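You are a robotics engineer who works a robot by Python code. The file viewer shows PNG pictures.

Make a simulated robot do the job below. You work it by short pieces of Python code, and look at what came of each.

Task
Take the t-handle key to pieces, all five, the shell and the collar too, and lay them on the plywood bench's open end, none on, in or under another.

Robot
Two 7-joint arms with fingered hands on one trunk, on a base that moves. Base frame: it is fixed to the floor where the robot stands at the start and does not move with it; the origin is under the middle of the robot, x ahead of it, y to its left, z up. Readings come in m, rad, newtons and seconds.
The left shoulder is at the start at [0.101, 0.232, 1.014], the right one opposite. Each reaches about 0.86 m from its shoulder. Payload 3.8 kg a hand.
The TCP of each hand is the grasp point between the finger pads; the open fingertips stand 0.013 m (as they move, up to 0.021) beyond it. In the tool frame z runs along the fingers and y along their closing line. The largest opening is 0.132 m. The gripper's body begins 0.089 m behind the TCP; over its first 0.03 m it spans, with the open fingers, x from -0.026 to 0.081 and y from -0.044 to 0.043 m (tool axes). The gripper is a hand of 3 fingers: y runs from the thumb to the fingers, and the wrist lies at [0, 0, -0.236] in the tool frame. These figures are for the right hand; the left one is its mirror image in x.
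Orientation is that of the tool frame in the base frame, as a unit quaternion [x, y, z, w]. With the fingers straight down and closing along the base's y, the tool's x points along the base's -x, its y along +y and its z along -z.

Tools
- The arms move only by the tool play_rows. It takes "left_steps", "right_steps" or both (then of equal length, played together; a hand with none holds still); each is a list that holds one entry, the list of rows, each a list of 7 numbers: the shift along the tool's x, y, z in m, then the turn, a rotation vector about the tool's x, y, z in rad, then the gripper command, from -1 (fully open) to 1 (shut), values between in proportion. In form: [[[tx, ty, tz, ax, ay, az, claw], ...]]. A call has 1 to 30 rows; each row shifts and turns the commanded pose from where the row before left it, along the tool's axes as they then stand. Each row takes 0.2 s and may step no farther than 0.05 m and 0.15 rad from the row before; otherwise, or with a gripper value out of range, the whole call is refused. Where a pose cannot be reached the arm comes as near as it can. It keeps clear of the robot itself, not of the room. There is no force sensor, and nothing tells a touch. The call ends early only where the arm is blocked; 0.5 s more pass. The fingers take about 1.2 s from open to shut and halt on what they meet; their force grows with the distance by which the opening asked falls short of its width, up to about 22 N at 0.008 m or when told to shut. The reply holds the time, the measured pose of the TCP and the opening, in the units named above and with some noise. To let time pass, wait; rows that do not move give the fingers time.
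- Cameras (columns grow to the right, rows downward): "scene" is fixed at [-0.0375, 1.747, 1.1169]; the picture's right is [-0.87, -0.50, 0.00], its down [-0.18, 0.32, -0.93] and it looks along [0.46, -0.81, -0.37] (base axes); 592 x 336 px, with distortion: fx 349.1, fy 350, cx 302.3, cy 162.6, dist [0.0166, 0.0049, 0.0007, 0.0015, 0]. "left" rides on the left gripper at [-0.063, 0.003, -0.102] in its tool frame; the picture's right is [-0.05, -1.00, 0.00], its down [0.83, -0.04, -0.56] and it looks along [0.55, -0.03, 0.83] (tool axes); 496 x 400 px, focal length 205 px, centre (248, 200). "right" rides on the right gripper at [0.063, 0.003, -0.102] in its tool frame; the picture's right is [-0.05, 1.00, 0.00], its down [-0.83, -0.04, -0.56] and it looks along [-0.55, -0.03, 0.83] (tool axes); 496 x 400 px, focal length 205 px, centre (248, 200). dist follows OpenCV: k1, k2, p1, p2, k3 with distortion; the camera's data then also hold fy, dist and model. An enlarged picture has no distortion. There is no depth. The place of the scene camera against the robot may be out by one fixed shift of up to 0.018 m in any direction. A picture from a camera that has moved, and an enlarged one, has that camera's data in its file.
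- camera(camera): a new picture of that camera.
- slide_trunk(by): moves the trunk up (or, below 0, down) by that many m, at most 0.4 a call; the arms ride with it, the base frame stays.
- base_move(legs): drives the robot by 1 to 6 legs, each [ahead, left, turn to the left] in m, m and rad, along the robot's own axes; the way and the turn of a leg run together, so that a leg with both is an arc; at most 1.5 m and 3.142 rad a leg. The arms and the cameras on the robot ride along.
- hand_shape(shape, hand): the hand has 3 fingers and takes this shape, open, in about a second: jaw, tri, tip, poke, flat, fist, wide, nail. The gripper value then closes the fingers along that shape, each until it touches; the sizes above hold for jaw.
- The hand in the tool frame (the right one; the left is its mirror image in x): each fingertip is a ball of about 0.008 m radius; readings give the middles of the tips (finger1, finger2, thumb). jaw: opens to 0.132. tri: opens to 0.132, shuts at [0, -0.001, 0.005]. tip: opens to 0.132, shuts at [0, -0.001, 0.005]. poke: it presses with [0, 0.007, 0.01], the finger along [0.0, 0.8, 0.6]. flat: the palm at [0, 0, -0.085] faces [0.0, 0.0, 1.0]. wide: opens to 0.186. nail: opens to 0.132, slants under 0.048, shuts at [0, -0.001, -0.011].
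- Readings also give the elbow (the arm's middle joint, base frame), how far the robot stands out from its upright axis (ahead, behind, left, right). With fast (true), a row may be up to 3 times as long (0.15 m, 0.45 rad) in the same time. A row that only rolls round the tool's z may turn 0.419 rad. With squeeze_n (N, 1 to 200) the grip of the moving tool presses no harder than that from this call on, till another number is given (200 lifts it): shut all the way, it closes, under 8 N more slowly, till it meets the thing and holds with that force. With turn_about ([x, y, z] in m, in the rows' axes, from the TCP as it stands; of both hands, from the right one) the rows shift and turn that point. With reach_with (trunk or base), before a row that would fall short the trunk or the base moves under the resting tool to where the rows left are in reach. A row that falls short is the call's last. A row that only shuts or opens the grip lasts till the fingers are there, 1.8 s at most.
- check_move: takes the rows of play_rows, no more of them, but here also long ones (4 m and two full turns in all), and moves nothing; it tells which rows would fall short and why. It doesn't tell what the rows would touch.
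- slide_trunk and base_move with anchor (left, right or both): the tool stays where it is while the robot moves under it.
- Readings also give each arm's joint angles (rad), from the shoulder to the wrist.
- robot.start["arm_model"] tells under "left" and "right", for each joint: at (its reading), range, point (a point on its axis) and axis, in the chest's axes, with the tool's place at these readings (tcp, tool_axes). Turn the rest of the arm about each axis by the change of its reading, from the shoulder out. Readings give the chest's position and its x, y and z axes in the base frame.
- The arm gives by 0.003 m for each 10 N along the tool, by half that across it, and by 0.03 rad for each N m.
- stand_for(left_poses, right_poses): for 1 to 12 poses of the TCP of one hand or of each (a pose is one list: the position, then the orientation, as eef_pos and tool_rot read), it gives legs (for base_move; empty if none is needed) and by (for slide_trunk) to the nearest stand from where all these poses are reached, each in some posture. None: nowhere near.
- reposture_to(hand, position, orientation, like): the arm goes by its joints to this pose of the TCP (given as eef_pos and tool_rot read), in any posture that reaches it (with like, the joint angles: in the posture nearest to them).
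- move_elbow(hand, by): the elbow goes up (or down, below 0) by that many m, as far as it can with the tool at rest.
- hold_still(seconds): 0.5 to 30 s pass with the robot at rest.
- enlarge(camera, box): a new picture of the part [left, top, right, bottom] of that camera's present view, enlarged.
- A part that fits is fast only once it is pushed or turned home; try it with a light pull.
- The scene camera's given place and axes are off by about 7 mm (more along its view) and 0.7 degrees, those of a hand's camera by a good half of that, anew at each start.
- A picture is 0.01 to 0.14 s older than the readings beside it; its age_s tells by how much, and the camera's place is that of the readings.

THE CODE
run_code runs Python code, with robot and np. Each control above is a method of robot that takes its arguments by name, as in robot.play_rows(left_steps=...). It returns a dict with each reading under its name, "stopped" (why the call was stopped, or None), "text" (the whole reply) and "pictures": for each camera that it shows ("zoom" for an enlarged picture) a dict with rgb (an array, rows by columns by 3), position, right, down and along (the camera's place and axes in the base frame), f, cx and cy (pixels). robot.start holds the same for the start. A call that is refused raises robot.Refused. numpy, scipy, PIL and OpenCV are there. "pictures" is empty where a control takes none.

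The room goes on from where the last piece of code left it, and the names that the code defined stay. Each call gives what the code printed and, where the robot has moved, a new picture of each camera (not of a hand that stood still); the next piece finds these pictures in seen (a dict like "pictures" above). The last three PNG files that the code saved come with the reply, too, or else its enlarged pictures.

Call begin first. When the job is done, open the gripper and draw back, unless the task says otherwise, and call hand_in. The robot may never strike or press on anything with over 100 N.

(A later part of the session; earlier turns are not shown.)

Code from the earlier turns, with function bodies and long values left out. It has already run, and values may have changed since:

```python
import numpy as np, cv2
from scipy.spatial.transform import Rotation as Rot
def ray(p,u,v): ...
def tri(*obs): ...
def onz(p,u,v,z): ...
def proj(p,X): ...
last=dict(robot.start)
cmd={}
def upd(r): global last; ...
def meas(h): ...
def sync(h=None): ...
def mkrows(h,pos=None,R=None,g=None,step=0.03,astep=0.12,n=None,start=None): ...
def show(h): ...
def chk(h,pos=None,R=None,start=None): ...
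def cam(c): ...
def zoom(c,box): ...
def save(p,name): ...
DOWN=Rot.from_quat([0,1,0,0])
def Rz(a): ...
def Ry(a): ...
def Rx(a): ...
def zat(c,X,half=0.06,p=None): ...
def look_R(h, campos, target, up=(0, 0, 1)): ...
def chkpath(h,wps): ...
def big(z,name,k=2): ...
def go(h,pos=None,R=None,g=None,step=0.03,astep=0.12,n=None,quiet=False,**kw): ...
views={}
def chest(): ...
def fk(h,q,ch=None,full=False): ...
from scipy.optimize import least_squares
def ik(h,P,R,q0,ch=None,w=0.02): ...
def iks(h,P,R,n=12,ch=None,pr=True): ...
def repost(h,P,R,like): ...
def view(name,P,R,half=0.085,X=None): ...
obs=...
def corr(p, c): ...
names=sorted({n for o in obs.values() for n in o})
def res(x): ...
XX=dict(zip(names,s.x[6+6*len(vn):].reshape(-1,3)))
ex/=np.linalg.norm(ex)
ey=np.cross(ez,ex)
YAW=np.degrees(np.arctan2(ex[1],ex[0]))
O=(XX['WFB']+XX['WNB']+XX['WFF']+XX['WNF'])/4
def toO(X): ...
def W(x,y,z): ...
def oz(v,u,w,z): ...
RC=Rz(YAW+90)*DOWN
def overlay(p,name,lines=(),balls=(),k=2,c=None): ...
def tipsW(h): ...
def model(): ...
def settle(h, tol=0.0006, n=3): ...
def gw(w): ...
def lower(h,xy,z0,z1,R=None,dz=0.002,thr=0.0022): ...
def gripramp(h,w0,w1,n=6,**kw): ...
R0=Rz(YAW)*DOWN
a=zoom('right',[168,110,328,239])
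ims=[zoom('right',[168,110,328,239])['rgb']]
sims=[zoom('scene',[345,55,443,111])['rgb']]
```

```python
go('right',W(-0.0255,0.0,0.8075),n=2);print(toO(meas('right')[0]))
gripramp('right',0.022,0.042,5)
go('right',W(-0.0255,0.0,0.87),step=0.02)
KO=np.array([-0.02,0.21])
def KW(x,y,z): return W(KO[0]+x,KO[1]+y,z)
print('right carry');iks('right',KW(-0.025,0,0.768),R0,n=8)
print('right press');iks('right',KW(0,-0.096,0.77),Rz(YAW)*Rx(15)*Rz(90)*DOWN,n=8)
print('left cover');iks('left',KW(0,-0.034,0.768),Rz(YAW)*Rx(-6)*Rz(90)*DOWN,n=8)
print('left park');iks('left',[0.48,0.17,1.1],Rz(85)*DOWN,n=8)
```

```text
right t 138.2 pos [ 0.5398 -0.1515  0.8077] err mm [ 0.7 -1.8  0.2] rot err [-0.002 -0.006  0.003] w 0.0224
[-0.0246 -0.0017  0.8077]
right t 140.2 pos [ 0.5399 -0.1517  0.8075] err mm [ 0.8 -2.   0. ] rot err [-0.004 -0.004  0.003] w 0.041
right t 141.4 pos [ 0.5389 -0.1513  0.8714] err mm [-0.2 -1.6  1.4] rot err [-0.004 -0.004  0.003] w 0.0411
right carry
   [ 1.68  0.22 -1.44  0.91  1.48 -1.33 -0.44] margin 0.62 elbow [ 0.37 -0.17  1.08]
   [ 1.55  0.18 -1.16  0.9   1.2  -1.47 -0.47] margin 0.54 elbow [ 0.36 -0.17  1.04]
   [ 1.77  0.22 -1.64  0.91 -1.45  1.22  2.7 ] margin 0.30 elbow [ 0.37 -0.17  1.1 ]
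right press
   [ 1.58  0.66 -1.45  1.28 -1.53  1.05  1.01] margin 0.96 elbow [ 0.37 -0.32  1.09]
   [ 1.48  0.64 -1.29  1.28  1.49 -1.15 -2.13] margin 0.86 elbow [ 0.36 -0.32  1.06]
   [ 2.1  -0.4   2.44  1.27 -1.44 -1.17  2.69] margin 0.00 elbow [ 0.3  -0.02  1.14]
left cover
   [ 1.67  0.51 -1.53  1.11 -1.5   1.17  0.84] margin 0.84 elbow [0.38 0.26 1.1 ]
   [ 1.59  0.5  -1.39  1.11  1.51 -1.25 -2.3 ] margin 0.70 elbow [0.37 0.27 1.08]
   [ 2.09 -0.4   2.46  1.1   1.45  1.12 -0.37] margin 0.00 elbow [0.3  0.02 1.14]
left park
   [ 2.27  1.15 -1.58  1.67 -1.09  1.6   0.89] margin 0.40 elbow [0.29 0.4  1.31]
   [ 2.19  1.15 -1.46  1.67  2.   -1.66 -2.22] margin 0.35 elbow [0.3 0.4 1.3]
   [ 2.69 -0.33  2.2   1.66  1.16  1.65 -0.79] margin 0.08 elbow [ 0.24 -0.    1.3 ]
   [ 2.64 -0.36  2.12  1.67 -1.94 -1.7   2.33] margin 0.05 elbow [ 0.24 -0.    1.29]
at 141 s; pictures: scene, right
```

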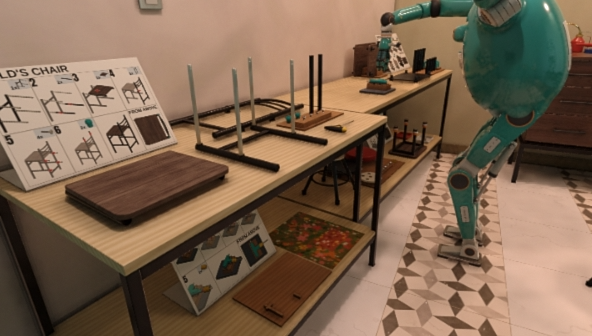

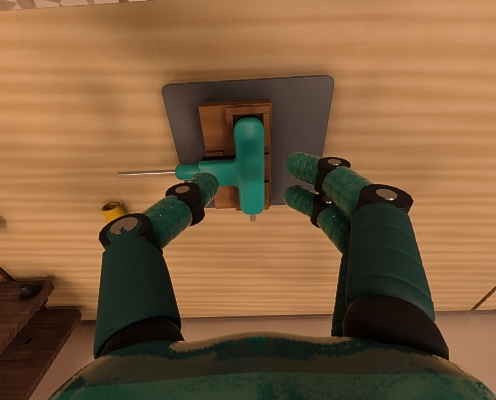

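```python
r=go('right',[0.52,-0.36,0.93],Rz(40)*DOWN)
r=repost('left',[0.48,0.15,1.12],Rz(85)*DOWN,[2.27,1.15,-1.58,1.67,-1.09,1.6,0.89])
lv={}
def lview(name,P,R,half=0.085,X=None):
    if not chkpath('left',[(P,R)]): return
    r=go('left',P,R,astep=0.14)
    upd(robot.hold_still(seconds=0.5))
    z=zat('left',W(0,-0.01,0.78) if X is None else X,half);lv[name]=z;z['tool']=meas('left');big(z,name+'.png');print(r['left_joint angles']);return r
lview('l85',[0.55,-0.05,0.87],Rz(85)*DOWN)
lview('l150',[0.50,-0.08,0.87],Rz(140)*DOWN)
```

```text
right t 143.4 pos [ 0.5212 -0.3612  0.9314] err mm [ 1.2 -1.2  1.4] rot err [ 0.005 -0.002 -0.   ] w 0.0411
[ 2.32  1.1  -1.59  1.62 -1.06  1.63  0.9 ] 0.00011520338967839715 0.38063153053086873
left t 149.9 pos [0.4791 0.1499 1.1203] err mm [-0.9 -0.1  0.3] rot err [ 0.001 -0.004  0.004] w 0.1318
None [2.293, 1.098, -1.534, 1.623, -1.079, 1.651, 0.922] [0.298, 0.3841, 1.3206] [0.0157, 0.0001, 1.144]
[4] every row is in reach
left t 152.6 pos [ 0.5495 -0.053   0.8704] err mm [-0.5 -3.   0.4] rot err [ 0.001 -0.001  0.004] w 0.1318
[1.963, 0.342, -1.655, 1.023, -1.297, 1.309, 0.958]
[4] every row is in reach
left t 154.9 pos [ 0.4996 -0.0812  0.869 ] err mm [-0.4 -1.2 -1. ] rot err [ 0.001 -0.004 -0.002] w 0.1318
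[2.044, 0.333, -1.747, 1.213, -1.241, 1.208, 2.089]
at 155 s; pictures: scene, right, left, l85.png, l150.png
```

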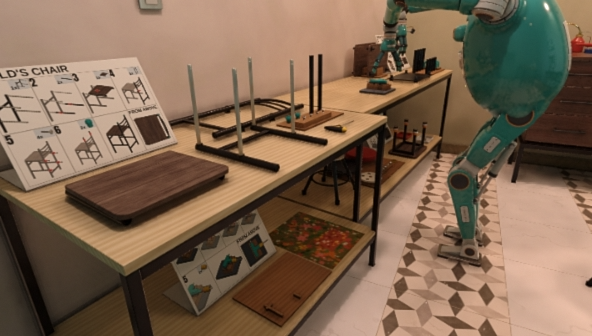

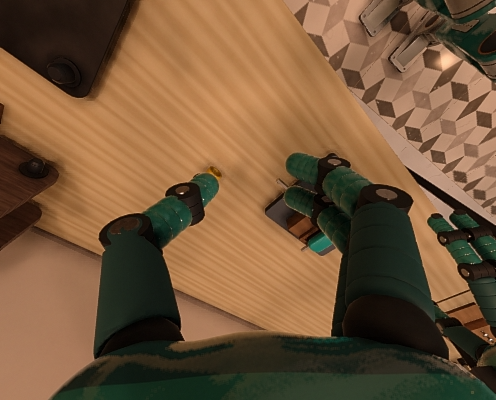

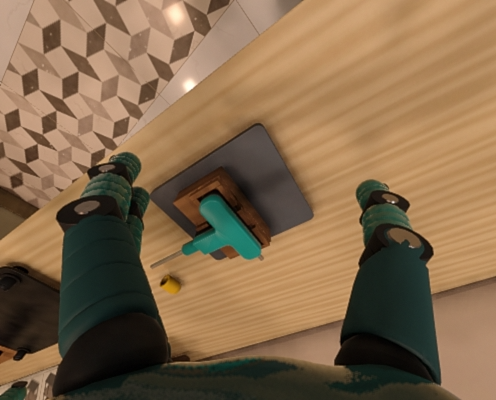

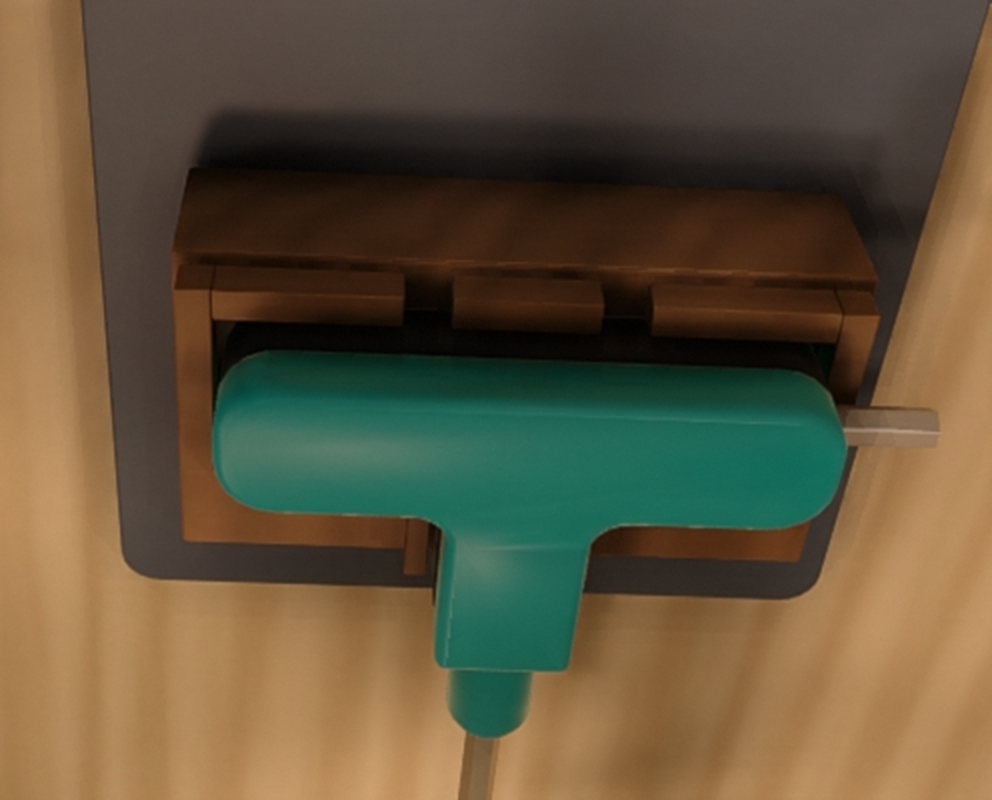

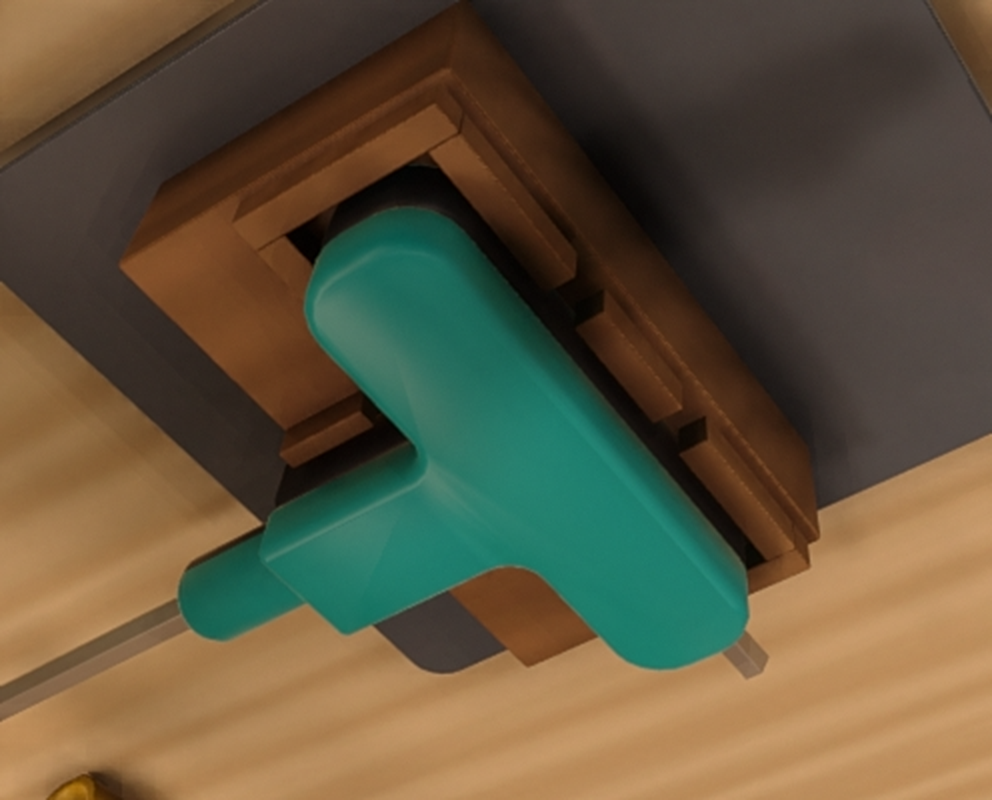

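```python
lobs={'l85':dict(BNF=(184,541),BFF=(798,561),WNB=(174,288),WFB=(878,317)),
'l150':dict(BNF=(121,264),bNF=(161,183),BFF=(528,667),WNF=(234,224),WNB=(438,104),WFB=(809,567))}
def resl(x):
    o=[];d=x[6:].reshape(-1,6)
    for i,v in enumerate(lobs):
        p=corr(lv[v],x[:6]+d[i])
        for n,uv in lobs[v].items(): o+=list((proj(p,XX[n]+[0,0,0.0007])-np.array(uv)/2)/0.8)
    return np.r_[o,x[:3]/0.007,x[3:6]/0.004,(d[:,:3]/0.002).ravel(),(d[:,3:]/0.0008).ravel()]
sl=least_squares(resl,np.zeros(18),x_scale=0.001);CL=sl.x[:6];print(CL,sl.x[6:],np.round(sl.fun[:20],1))
for n,z in list(views.items())+list(lv.items()):
    if 'tool' in z:
        p,R=z['tool'];print(n,R.inv().apply(z['position']-p),R.inv().apply(z['along']),R.inv().apply(z['right']))
for i in range(4):
    r=robot.camera(camera='left');z=r['pictures']['left'];print(z['position'],z['along'],r.get('left_eef_pos'))
pl=corr(cam('left'),CL)
for uv in [(259,123),(314,217)]: print(toO(onz(pl,*uv,0.7565)))
```

```text
[ 0.0043 -0.0016  0.0053 -0.001   0.0003  0.0018] [ 0.0008 -0.0007  0.0007 -0.0003 -0.0003 -0.0001 -0.0005  0.0006 -0.0002
  0.0003  0.0003  0.0002] [-0.4 -0.5 -0.4 -0.   0.   0.3  0.5  0.  -0.4 -0.1  0.8  0.7 -0.7 -0.6
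  0.   0.5 -0.1 -0.5  0.5  0.2]
v180 [ 0.0634  0.0008 -0.1004] [-0.5526 -0.0293  0.833 ] [-0.0518  0.9987  0.0008]
v265 [ 0.0646  0.0041 -0.1009] [-0.5548 -0.032   0.8314] [-0.0533  0.9986  0.003 ]
vt [ 0.0604  0.0072 -0.1014] [-0.5549 -0.03    0.8314] [-0.0512  0.9986  0.0019]
l85 [-0.0638  0.0021 -0.1033] [ 0.5535 -0.0291  0.8323] [-0.0525 -0.9987  0.    ]
l150 [-0.0618  0.0035 -0.1045] [ 0.5539 -0.0278  0.8321] [-0.0499 -0.9988 -0.0002]
[ 0.4499 -0.0428  0.9737] [ 0.446  -0.3342 -0.8303] None
[ 0.4499 -0.0428  0.9737] [ 0.446  -0.3342 -0.8303] None
[ 0.4499 -0.0428  0.9737] [ 0.446  -0.3342 -0.8303] None
[ 0.4499 -0.0428  0.9737] [ 0.446  -0.3342 -0.8303] None
[-0.0749  0.0805  0.7565]
[0.0689 0.0816 0.7565]
at 155 s; pictures: none, as the robot has not moved
```

```python
views['v90']['tool']=(np.array([0.5544,-0.2493,0.8697]),Rot.from_rotvec([0,0.006,0.001])*Rz(85)*DOWN)
views['v0']['tool']=(np.array([0.4984,-0.1931,0.8697]),Rot.from_rotvec([0,0,0.001])*Rz(-5)*DOWN)
def orth(r,a):
    a=np.array(a)/np.linalg.norm(a);r=np.array(r)-a*(a@r);r/=np.linalg.norm(r);return np.stack([r,np.cross(a,r),a],1)
MOUNT={'right':(np.array([0.063,0.003,-0.102]),orth([-0.052,0.9986,0.001],[-0.554,-0.030,0.832])),
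       'left':(np.array([-0.063,0.003,-0.102]),orth([-0.052,-0.9986,-0.001],[0.554,-0.030,0.832]))}
def fromtool(z,h,tool=None):
    p,R=tool or z['tool'];q=dict(z);t,C=MOUNT[h]
    q['position']=p+R.apply(t);q['right'],q['down'],q['along']=(R.as_matrix()@C).T;return q
allobs=[('right',views[v],obs[v]) for v in obs]+[('left',lv[v],lobs[v]) for v in lobs]
nv=len(allobs)
def res2(x):
    c={'right':x[:6],'left':x[6:12]};d=x[12:12+6*nv].reshape(-1,6);X=x[12+6*nv:].reshape(-1,3);o=[]
    for i,(h,z,ob) in enumerate(allobs):
        p=corr(fromtool(z,h),c[h]+d[i])
        for n,uv in ob.items(): o+=list((proj(p,X[names.index(n)])-np.array(uv)/2)/0.8)
    return np.r_[o,x[:3]/0.007,x[3:6]/0.004,x[6:9]/0.007,x[9:12]/0.004,(d[:,:3]/0.002).ravel(),(d[:,3:]/0.0004).ravel()]
s2=least_squares(res2,np.r_[np.zeros(12+6*nv),np.array([XX[n] for n in names]).ravel()],x_scale=0.001)
CC={'right':s2.x[:6],'left':s2.x[6:12]};print(CC,s2.cost)
cov=np.linalg.inv(s2.jac.T@s2.jac);print(np.sqrt(np.diag(cov))[:12],np.sqrt(np.diag(cov))[-3:])
for n,X in zip(names,s2.x[12+6*nv:].reshape(-1,3)): print(n,toO(X),toO(XX[n]))
print(np.round(s2.x[12:12+6*nv].reshape(-1,6)*1000,1))
```

```text
{'right': array([ 0.0029,  0.0024, -0.0016, -0.0013,  0.0029, -0.0065]), 'left': array([ 0.0036, -0.0024,  0.0016, -0.0027, -0.0007, -0.0028])} 27.6535397730698
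[0.0029 0.0036 0.0041 0.0009 0.0012 0.0021 0.0038 0.0041 0.0043 0.0012
 0.0014 0.0023] [0.0006 0.0004 0.0015]
BFF [ 0.0571 -0.0465  0.7769] [ 0.0563 -0.0436  0.7798]
BNF [-0.0585 -0.047   0.7771] [-0.0562 -0.0436  0.78  ]
ST [ 0.0674 -0.0017  0.7889] [ 0.0665 -0.      0.7917]
WFB [0.0555 0.0179 0.7842] [0.055  0.0191 0.787 ]
WFF [ 0.0556 -0.0213  0.7842] [ 0.055  -0.0191  0.787 ]
WNB [-0.0577  0.0175  0.7842] [-0.0552  0.0191  0.787 ]
WNF [-0.0573 -0.0218  0.7843] [-0.0549 -0.0191  0.7871]
bFF [ 0.0572 -0.0464  0.7519] [ 0.0564 -0.0435  0.7557]
bNF [-0.0587 -0.047   0.7523] [-0.0563 -0.0436  0.7558]
[[-0.7  3.8  0.9  0.8  0.2  0.2]
 [ 1.5 -1.  -0.  -0.2 -0.3 -0.8]
 [ 1.4 -1.  -0.4 -0.3 -0.1  0.4]
 [-2.6 -2.4 -0.7 -0.4  0.4  0.3]
 [ 0.7  0.9  0.1  0.2 -0.1 -0.1]
 [ 2.4  1.1  0.3  0.2 -0.4  0.1]
 [-2.1 -1.3 -0.2 -0.2  0.3 -0.1]]
at 155 s; pictures: none, as the robot has not moved
```

```python
cmds={'v90':([0.555,-0.25,0.87],Rz(85)*DOWN),'v0':([0.50,-0.19,0.87],Rz(-5)*DOWN),'v180':([0.61,-0.2,0.88],Rz(175)*DOWN),'v265':([0.56,-0.11,0.87],Rz(262)*DOWN),'vt':([0.47,-0.19,0.82],Rz(10)*Ry(-30)*DOWN),'l85':([0.55,-0.05,0.87],Rz(85)*DOWN),'l150':([0.50,-0.08,0.87],Rz(140)*DOWN)}
for k,(P,R) in cmds.items(): (views if k in views else lv)[k]['cmd']=(np.array(P),R)
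def pictool(z,h):
    t,C=MOUNT[h];R=Rot.from_matrix(orth(z['right'],z['along'])@C.T);return z['position']-R.apply(t),R
def blend(z,h,w):
    T=[pictool(z,h),z['tool'],z['cmd']];w=np.array(w,float)/sum(w)
    p=sum(a*t[0] for a,t in zip(w,T));R0_=T[2][1]
    return p,Rot.from_rotvec(sum(a*(t[1]*R0_.inv()).as_rotvec() for a,t in zip(w,T)))*R0_
def runba(w):
    P=[fromtool(z,h,blend(z,h,w)) for h,z,ob in allobs]
    def res2(x):
        c={'right':x[:6],'left':x[6:12]};d=x[12:12+6*nv].reshape(-1,6);X=x[12+6*nv:].reshape(-1,3);o=[]
        for i,(h,z,ob) in enumerate(allobs):
            p=corr(P[i],c[h]+d[i])
            for n,uv in ob.items(): o+=list((proj(p,X[names.index(n)])-np.array(uv)/2)/0.8)
        return np.r_[o,x[:3]/0.007,x[3:6]/0.004,x[6:9]/0.007,x[9:12]/0.004,(d[:,:3]/0.002).ravel(),(d[:,3:]/0.0004).ravel()]
    s2=least_squares(res2,np.r_[np.zeros(12+6*nv),np.array([XX[n] for n in names]).ravel()],x_scale=0.001)
    X=s2.x[12+6*nv:].reshape(-1,3)
    print(w,'cost %.1f'%s2.cost,s2.x[:12],toO(X[0]),toO(X[1]));return s2
for w in [(1,0,0),(0,1,0),(0,0,1),(1,1,0),(1,0,1),(1,1,1)]: runba(w)
```

```text
(1, 0, 0) cost 13.5 [ 0.0007  0.0038 -0.001  -0.003   0.0044 -0.0033  0.0042 -0.0008  0.0025
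 -0.0014  0.0003  0.0026] [ 0.0562 -0.0434  0.7804] [-0.056  -0.0438  0.7806]
(0, 1, 0) cost 27.7 [ 0.0029  0.0024 -0.0016 -0.0013  0.0029 -0.0065  0.0036 -0.0024  0.0016
 -0.0027 -0.0007 -0.0028] [ 0.0571 -0.0465  0.7769] [-0.0585 -0.047   0.7771]
(0, 0, 1) cost 18.3 [ 0.001   0.0062  0.0006 -0.0027  0.0019 -0.0066  0.0002 -0.0011  0.006
 -0.0025 -0.0003 -0.0017] [ 0.0571 -0.0462  0.777 ] [-0.0583 -0.0465  0.7768]
(1, 1, 0) cost 13.5 [ 0.0018  0.0031 -0.0013 -0.0021  0.0037 -0.0048  0.0039 -0.0016  0.002
 -0.0021 -0.0002  0.    ] [ 0.0566 -0.0449  0.7787] [-0.0573 -0.0454  0.7789]
(1, 0, 1) cost 11.7 [ 0.0009  0.005  -0.0002 -0.0028  0.0032 -0.0049  0.0022 -0.001   0.0042
 -0.002   0.      0.0006] [ 0.0566 -0.0448  0.7787] [-0.0572 -0.0451  0.7787]
(1, 1, 1) cost 10.8 [ 0.0015  0.0041 -0.0006 -0.0023  0.0031 -0.0053  0.0027 -0.0014  0.0033
 -0.0022 -0.0002 -0.0005] [ 0.0568 -0.0453  0.7781] [-0.0576 -0.0457  0.7782]
at 155 s; pictures: none, as the robot has not moved
```

```python
s2=runba((1,1,1));CC={'right':s2.x[:6],'left':s2.x[6:12]}
def fix(z,h):
    z=dict(z);z['tool']=meas(h);z['cmd']=cmd[h]
    w=(1,1,1) if np.linalg.norm(z['tool'][0]-z['cmd'][0])<0.0035 else (1,1,0)
    q=corr(fromtool(z,h,blend(z,h,w)),CC[h]);q['position']=q['position']+[0,0,0.002]   # height tied to the touch
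    return q
def snap(h,X=None,half=0.085,name=None,box=None):
    z=zoom(h,box) if box else (cam(h) if X is None else zat(h,X,half))
    z=fix(z,h)
    if name: big(z,name)
    return z
O=O-0.0015*ey
def Ra(axis,deg): return Rot.from_rotvec(np.array(axis)*np.radians(deg))
go('left',[0.50,0.0,0.95],Rz(100)*DOWN)
go('left',[0.45,0.24,1.05],Rz(85)*DOWN)
wps=[(W(-0.0255,0.001,0.87),R0),(W(-0.0255,0.001,0.803),R0),(W(-0.0255,0.001,0.85),R0),(KW(-0.0255,0,0.85),R0),(KW(-0.0255,0,0.762),Ra(ex,-2.5)*R0)]
if chkpath('right',wps):
    go('right',*wps[0],g=gw(0.044))
    go('right',W(-0.0255,0.001,0.82),step=0.02)
    go('right',W(-0.0255,0.001,0.803),step=0.006)
    print(toO(meas('right')[0]),last['right_joint angles'])
    snap('right',box=[168,110,328,239],name='a.png')
```

```text
(1, 1, 1) cost 10.8 [ 0.0015  0.0041 -0.0006 -0.0023  0.0031 -0.0053  0.0027 -0.0014  0.0033
 -0.0022 -0.0002 -0.0005] [ 0.0568 -0.0453  0.7781] [-0.0576 -0.0457  0.7782]
left t 157.0 pos [ 0.5007 -0.      0.9494] err mm [ 0.7 -0.  -0.6] rot err [ 0.002 -0.001 -0.003] w 0.1318
left t 159.3 pos [0.4498 0.2391 1.0498] err mm [-0.2 -0.9 -0.2] rot err [-0.    -0.006  0.007] w 0.1318
[3, 1, 1, 3, 1] every row is in reach
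right t 161.4 pos [ 0.5386 -0.151   0.8711] err mm [-0.4 -0.8  1.1] rot err [-0.002 -0.004  0.001] w 0.0428
right t 162.4 pos [ 0.54   -0.1512  0.8204] err mm [ 1.  -1.   0.4] rot err [-0.004 -0.004  0.003] w 0.0428
right t 163.4 pos [ 0.5402 -0.1511  0.8046] err mm [ 1.2 -0.9  1.6] rot err [-0.004 -0.006  0.003] w 0.0428
[-0.0243  0.0002  0.8046] [1.632, 0.855, -1.485, 1.47, -1.602, 1.278, 2.632]
at 163 s; pictures: scene, right, left, a.png
```

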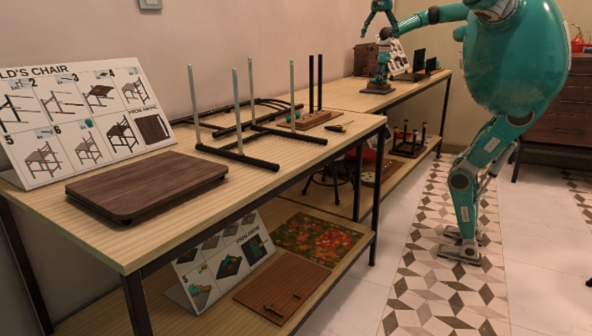

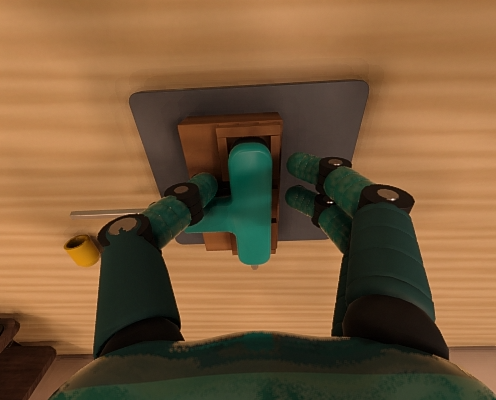

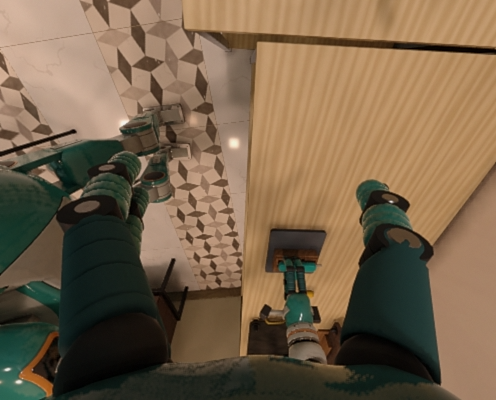

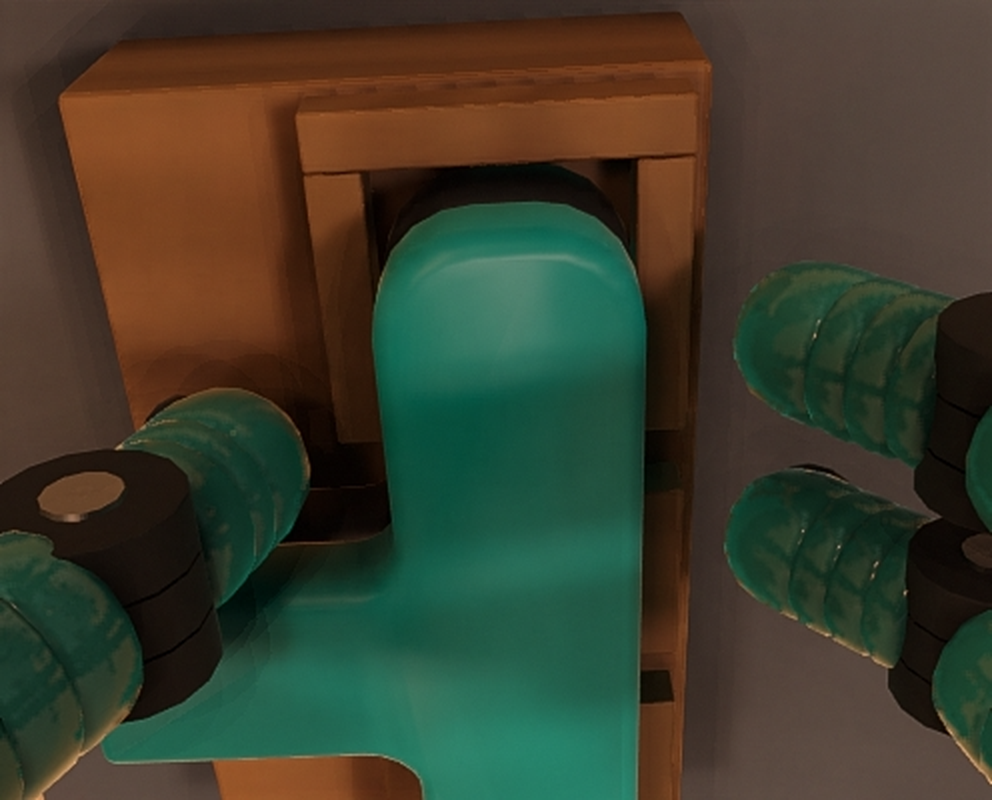

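```python
go('right',W(-0.0255,0.001,0.801))
r=go('right',g=1.0,squeeze_n=16);print(last['right_fingertips'])
go('right',W(-0.0255,0.001,0.835),step=0.006)
a=cam('right')
sa=zoom('scene',[345,55,443,111])
go('right',KW(-0.0255,0.001,0.835),step=0.015)
go('right',KW(-0.0255,0.001,0.785),Ra(ex,-2.5)*R0,step=0.012)
print(last['right_joint angles'],last['right_fingertips'])
pr=snap('right',name='a.png')
save(sa,'b.png')
```

```text
right t 163.9 pos [ 0.5404 -0.1513  0.801 ] err mm [ 1.4 -1.1  0. ] rot err [-0.004 -0.004  0.003] w 0.0428
right t 165.4 pos [ 0.5405 -0.1513  0.8014] err mm [ 1.5 -1.1  0.4] rot err [-0.004 -0.006  0.003] w 0.0209
[[0.0122, 0.0189, 0.0053], [-0.0119, 0.019, 0.0061], [-0.0002, -0.0193, 0.0039]]
right t 167.0 pos [ 0.5392 -0.1511  0.8365] err mm [ 0.2 -0.9  1.5] rot err [-0.004 -0.004  0.003] w 0.0205
right t 170.4 pos [0.5385 0.0612 0.8356] err mm [-0.2  0.5  0.6] rot err [-0.004 -0.002  0.003] w 0.0208
right t 171.8 pos [0.5392 0.0587 0.7864] err mm [ 0.5 -2.   1.4] rot err [ 0.003 -0.002  0.003] w 0.0208
[1.751, 0.227, -1.506, 0.918, -1.581, 1.347, 2.721] [[0.0121, 0.0184, 0.0048], [-0.0119, 0.0192, 0.005], [-0.0002, -0.0193, 0.0039]]
at 172 s; pictures: scene, right, a.png, b.png
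```

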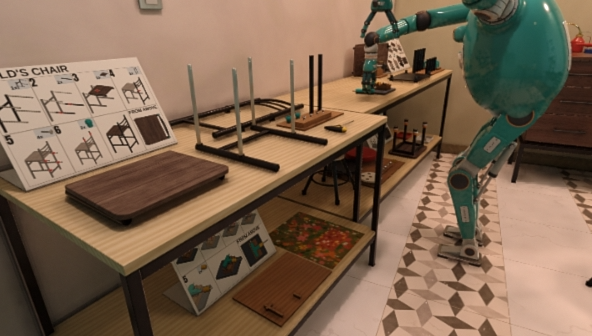

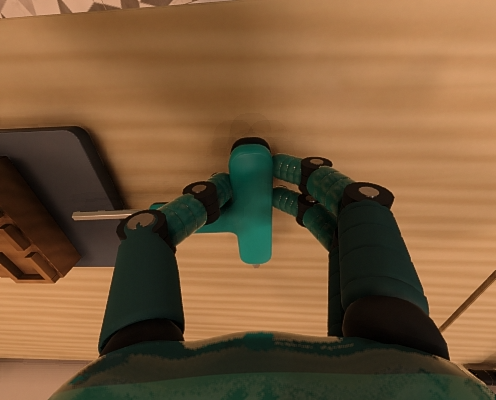

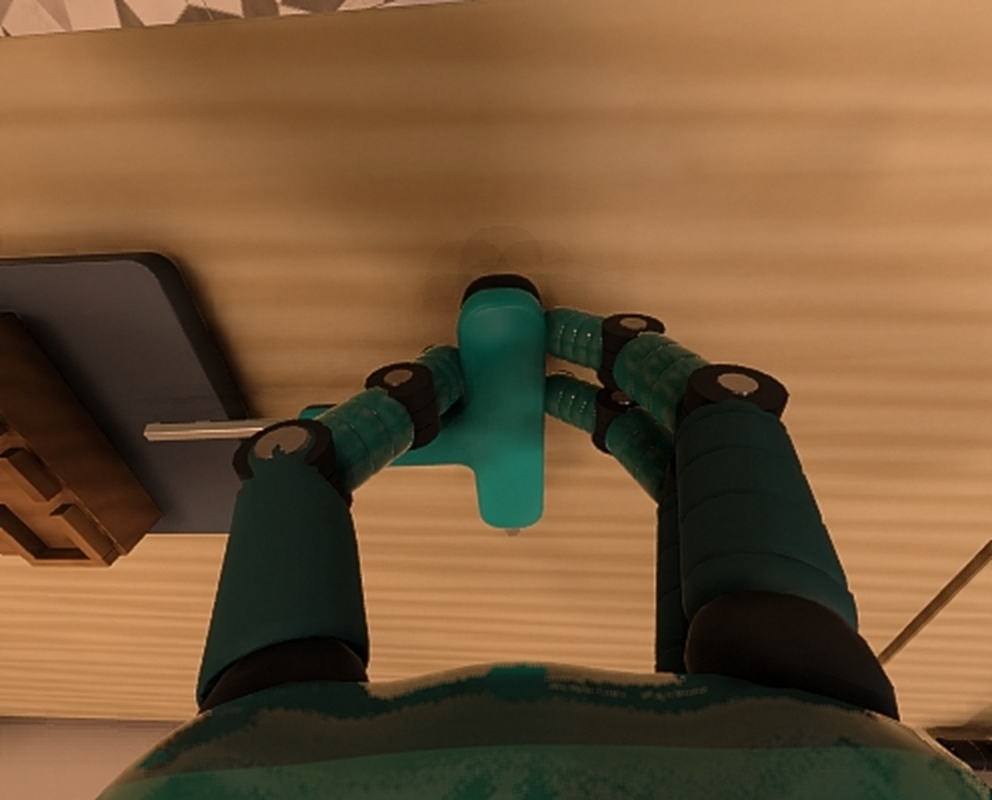

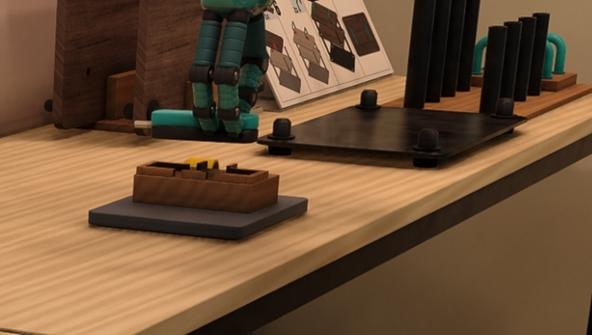

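```python
print('plate edge',toO(onz(pr,165/2,268/2,0.756)),toO(onz(pr,222/2,410/2,0.756)),'tip',toO(onz(pr,146/2,432/2,0.783)))
go('right',KW(-0.0255,0.001,0.768),step=0.008)
z=snap('right',box=[30,130,190,259],name='a.png')
```

```text
plate edge [-0.0729  0.093   0.756 ] [-0.0125  0.0875  0.756 ] tip [-0.0218  0.0794  0.783 ]
right t 172.9 pos [0.5403 0.0591 0.7678] err mm [ 1.6 -1.6 -0.2] rot err [ 0.003 -0.002  0.003] w 0.0208
at 173 s; pictures: scene, right, a.png
```

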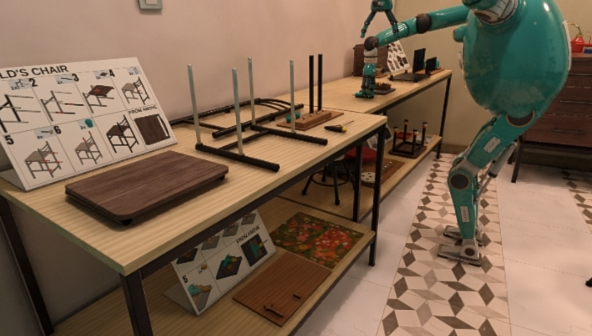

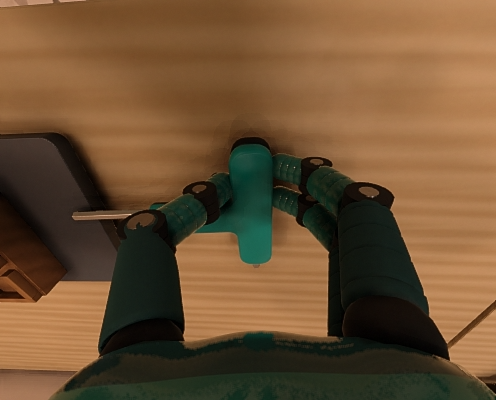

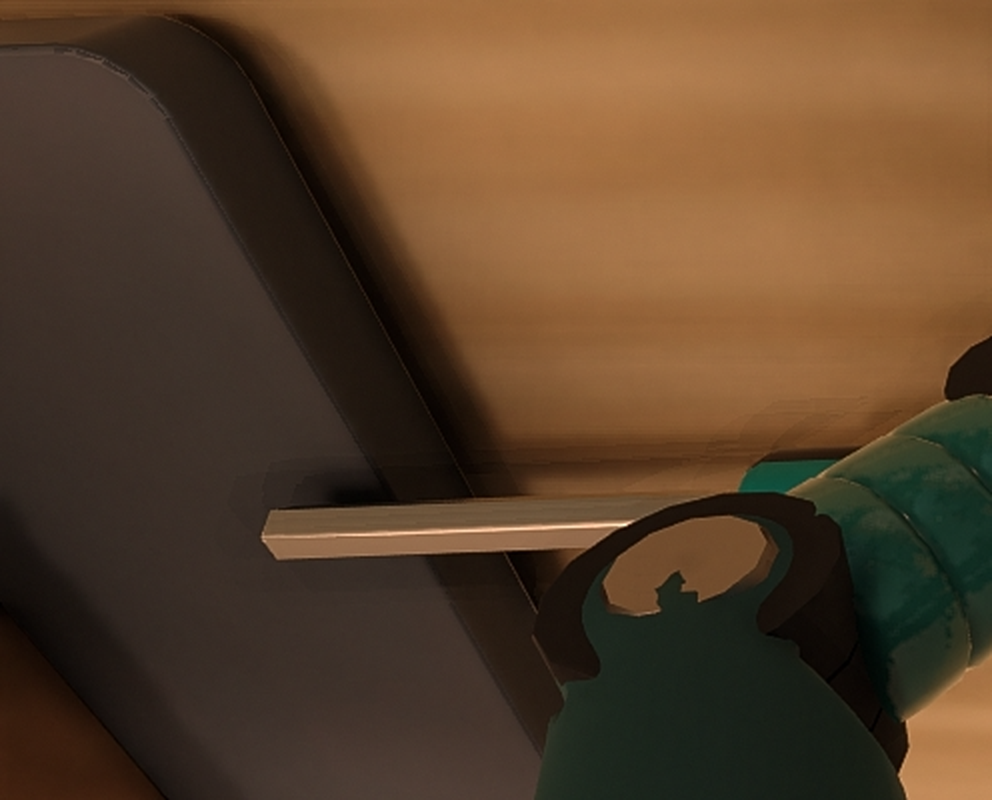

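```python
print('plate edge',toO(onz(z,170/2,120/2,0.756)),toO(onz(z,395/2,500/2,0.756)),'bottom',toO(onz(z,470/2,490/2,0.743)),'tip',toO(onz(z,270/2,533/2,0.765)))
P=KW(-0.0255,0.001,0)
zc=lower('right',P[:2],0.766,0.754)
z=snap('right',box=[30,130,190,259],name='a.png')
```

```text
plate edge [-0.0686  0.0882  0.756 ] [-0.0201  0.0888  0.756 ] bottom [-0.0121  0.0865  0.743 ] tip [-0.0222  0.0807  0.765 ]
0.7660 [0.5403 0.059  0.7659] dz -0.1 0.0203
0.7640 [0.5374 0.0604 0.7645] dz 0.5 0.0204
0.7620 [0.5398 0.0599 0.7641] dz 2.1 0.0204
0.7600 [0.5401 0.0603 0.7631] dz 3.1 0.0207
at 175 s; pictures: scene, right, a.png
```

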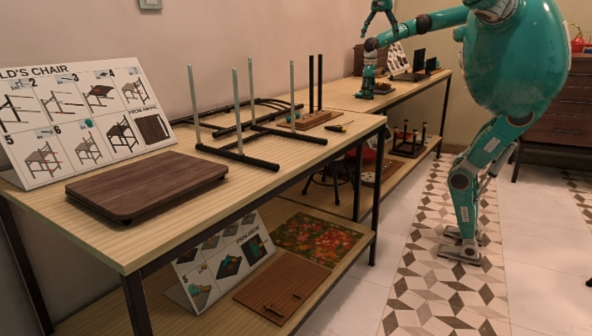

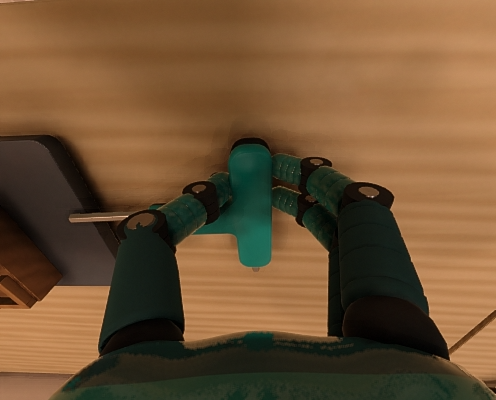

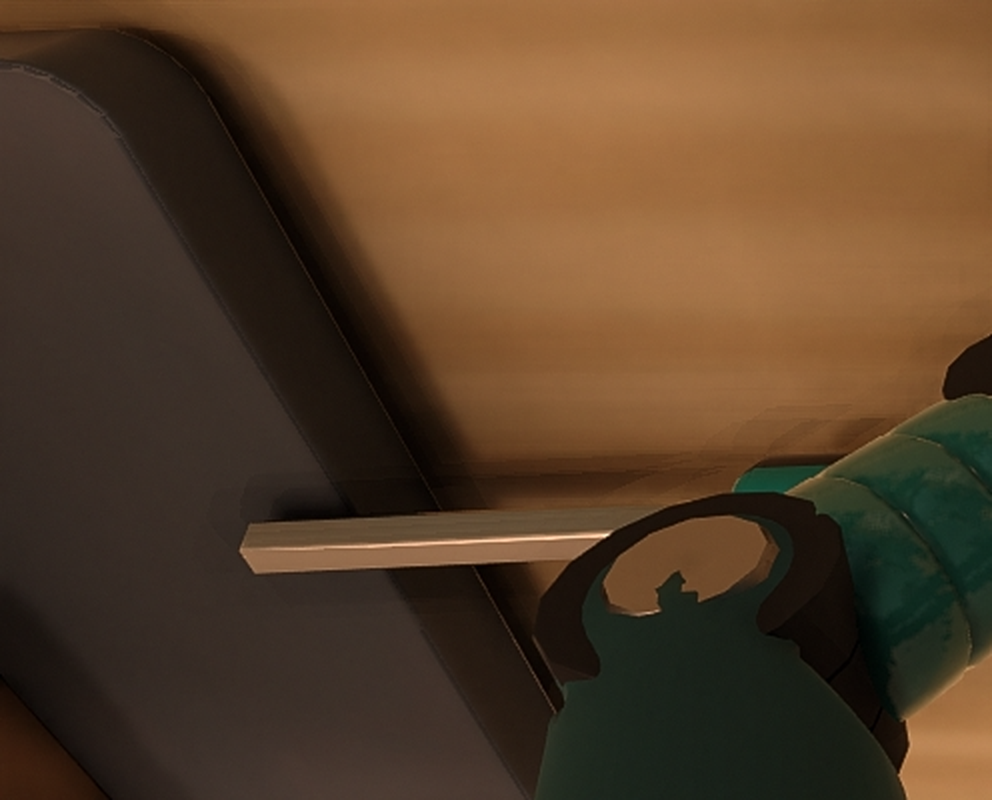

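```python
go('right',KW(-0.0255,0.001,0.763))
gripramp('right',0.018,0.046,7)
go('right',KW(-0.0255,0.001,0.84),R0,step=0.015)
upd(robot.hold_still(seconds=0.5))
k0=snap('right',KW(0,-0.045,0.755),0.10,'a.png')
go('right',KW(0,-0.085,0.85),RC,astep=0.14,g=gw(0.08))
upd(robot.hold_still(seconds=0.5))
k1=snap('right',KW(0,-0.06,0.755),0.10,'b.png')
print(last['right_joint angles'])
```

```text
right t 175.4 pos [0.539  0.0594 0.7626] err mm [ 0.3 -1.3 -0.4] rot err [ 0.002 -0.002  0.003] w 0.0206
right t 178.0 pos [0.5396 0.0595 0.7638] err mm [ 0.9 -1.2  0.8] rot err [ 0.002 -0.002  0.003] w 0.0462
right t 179.7 pos [0.5409 0.0582 0.8399] err mm [ 2.2 -2.5 -0.1] rot err [-0.002 -0.002  0.003] w 0.0465
right t 182.9 pos [ 0.5562 -0.0298  0.8504] err mm [ 0.1 -2.5  0.4] rot err [-0.001 -0.001  0.004] w 0.0786
[1.772, 0.557, -1.436, 1.227, -1.55, 1.396, 1.133]
at 183 s; pictures: scene, right, a.png, b.png
```

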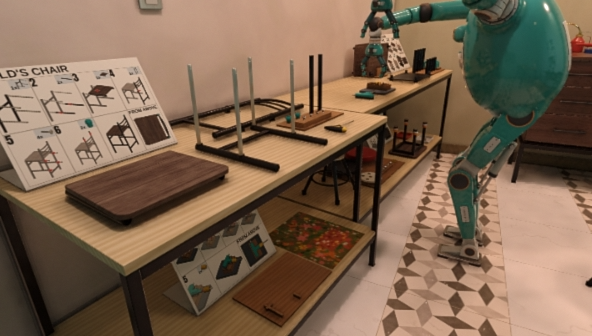

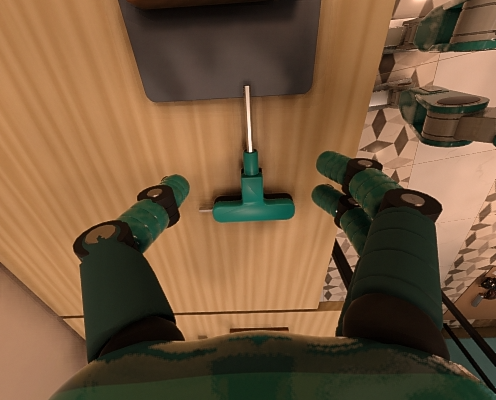

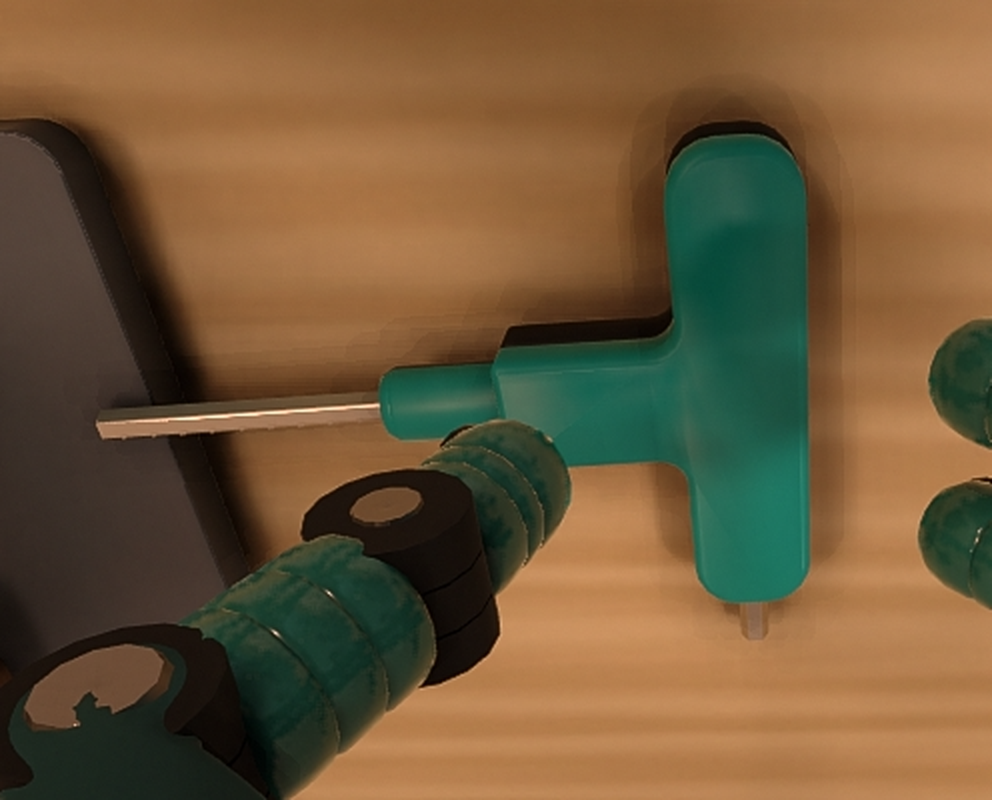

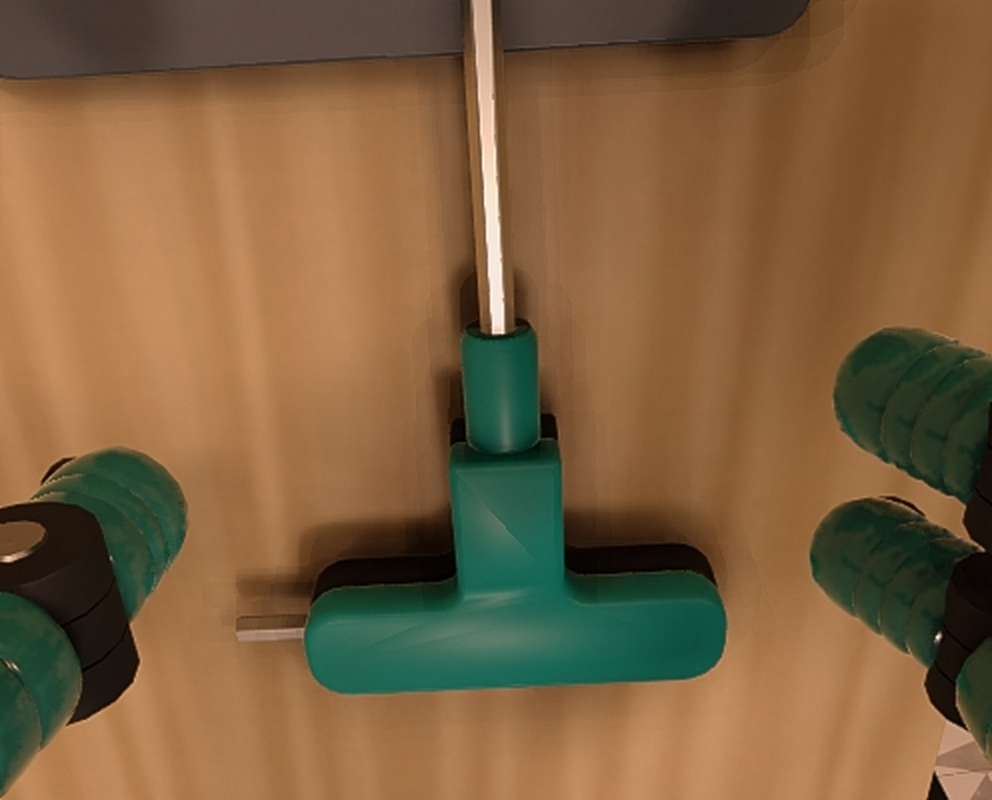

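```python
def toK(X): return toO(X)-[KO[0],KO[1],0]
def ok_(z,u,v,h): return toK(onz(z,u/2,v/2,h))
print('short tip',toK(tri((k0,754/2,630/2),(k1,237/2,630/2))[0]))
print('neck end',toK(tri((k0,381/2,404/2),(k1,497/2,328/2))[0]))
print('blade',ok_(k1,483,10,0.759),ok_(k1,497,320,0.757),'tip',ok_(k0,100,425,0.7595))
print('plate edge',ok_(k1,440,54,0.756),ok_(k0,150,400,0.756))
print('stem',ok_(k1,452,500,0.765),ok_(k1,562,500,0.765),'bar',ok_(k0,672,280,0.758),ok_(k0,807,280,0.764))
go('right',KW(0,-0.14,0.87),Ra(ex,15)*RC,g=1.0)
RLc=Ra(ex,-7)*RC
wps=[(KW(0,0.02,0.93),RC),(KW(0,-0.02,0.85),RC)]
if chkpath('left',wps):
    for P,R in wps: go('left',P,R,g=gw(0.046))
upd(robot.hold_still(seconds=0.5))
l1=snap('left',KW(0,-0.05,0.755),0.09,'a.png');print(last['left_joint angles'])
```

```text
short tip [0.0679 0.0013 0.7517]
neck end [ 0.0006 -0.0746  0.757 ]
blade [ 0.0006 -0.131   0.759 ] [ 0.0005 -0.0762  0.757 ] tip [ 0.0015 -0.1332  0.7595]
plate edge [ 0.0084 -0.1243  0.756 ] [-0.0021 -0.123   0.756 ]
stem [ 0.0116 -0.0402  0.765 ] [-0.0117 -0.0391  0.765 ] bar [-0.0233 -0.0118  0.758 ] [-0.0241  0.0138  0.764 ]
right t 184.5 pos [ 0.5517 -0.0832  0.8697] err mm [ 0.8 -1.2 -0.3] rot err [-0.001 -0.008 -0.   ] w 0.0556
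[3, 1] every row is in reach
left t 186.7 pos [0.5671 0.0765 0.9294] err mm [ 1.3 -0.8 -0.6] rot err [0.003 0.003 0.004] w 0.0445
left t 187.8 pos [0.563  0.0377 0.8487] err mm [ 0.9  0.3 -1.3] rot err [0.001 0.001 0.004] w 0.0466
[1.894, 0.565, -1.674, 1.204, -1.353, 1.253, 0.902]
at 189 s; pictures: scene, right, left, a.png
```

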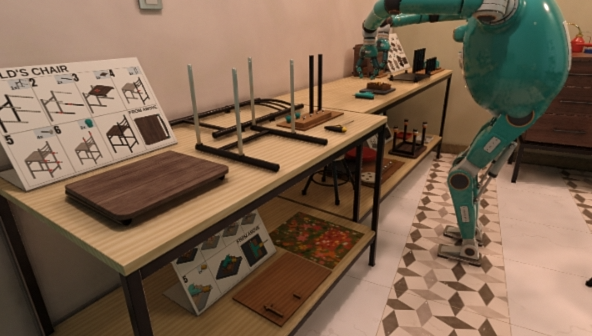

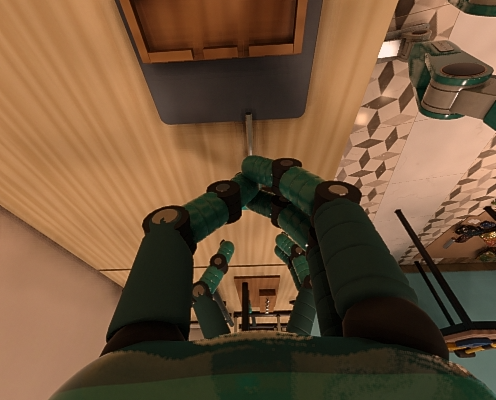

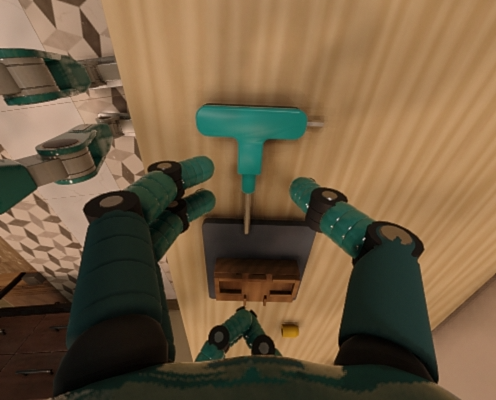

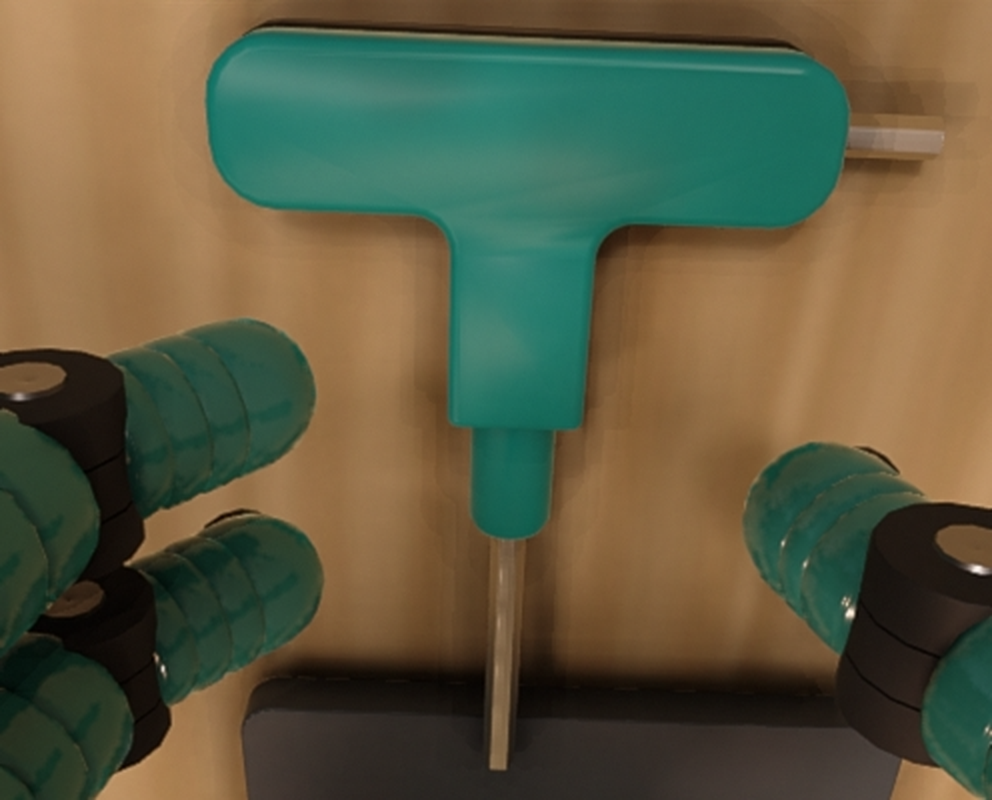

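```python
print('stem',ok_(l1,450,300,0.764),ok_(l1,593,300,0.764),'front',ok_(l1,515,428,0.767),'bar front',ok_(l1,350,212,0.764),ok_(l1,700,227,0.764),'bar back',ok_(l1,500,35,0.755),'tip',ok_(l1,499,768,0.762),'short',ok_(l1,943,138,0.754))
def chk2(L,Rr):
    rl,_=mkrows('left',L[0],L[1],n=4);rr,_=mkrows('right',Rr[0],Rr[1],n=4)
    t=robot.check_move(left_steps=[rl],right_steps=[rr])['text'];print([l for l in t.split('\n') if 'fingertips' not in l])
for tl,tr in [(-8,-2),(-10,0),(-10,4),(-10,10)]:
    print(tl,tr);chk2((KW(0,-0.033,0.768),Ra(ex,tl)*RC),(KW(0,-0.097,0.770),Ra(ex,tr)*RC))
```

```text
stem [-0.0107 -0.0275  0.764 ] [ 0.0131 -0.0263  0.764 ] front [ 0.0013 -0.0491  0.767 ] bar front [-0.027  -0.0137  0.764 ] [ 0.0292 -0.0133  0.764 ] bar back [-0.0042  0.0121  0.755 ] tip [ 0.0023 -0.1339  0.762 ] short [0.0685 0.0001 0.754 ]
-8 -2
['every row is in reach']
-10 0
['every row is in reach']
-10 4
['every row is in reach']
-10 10
['every row is in reach']
at 191 s; pictures: scene
```

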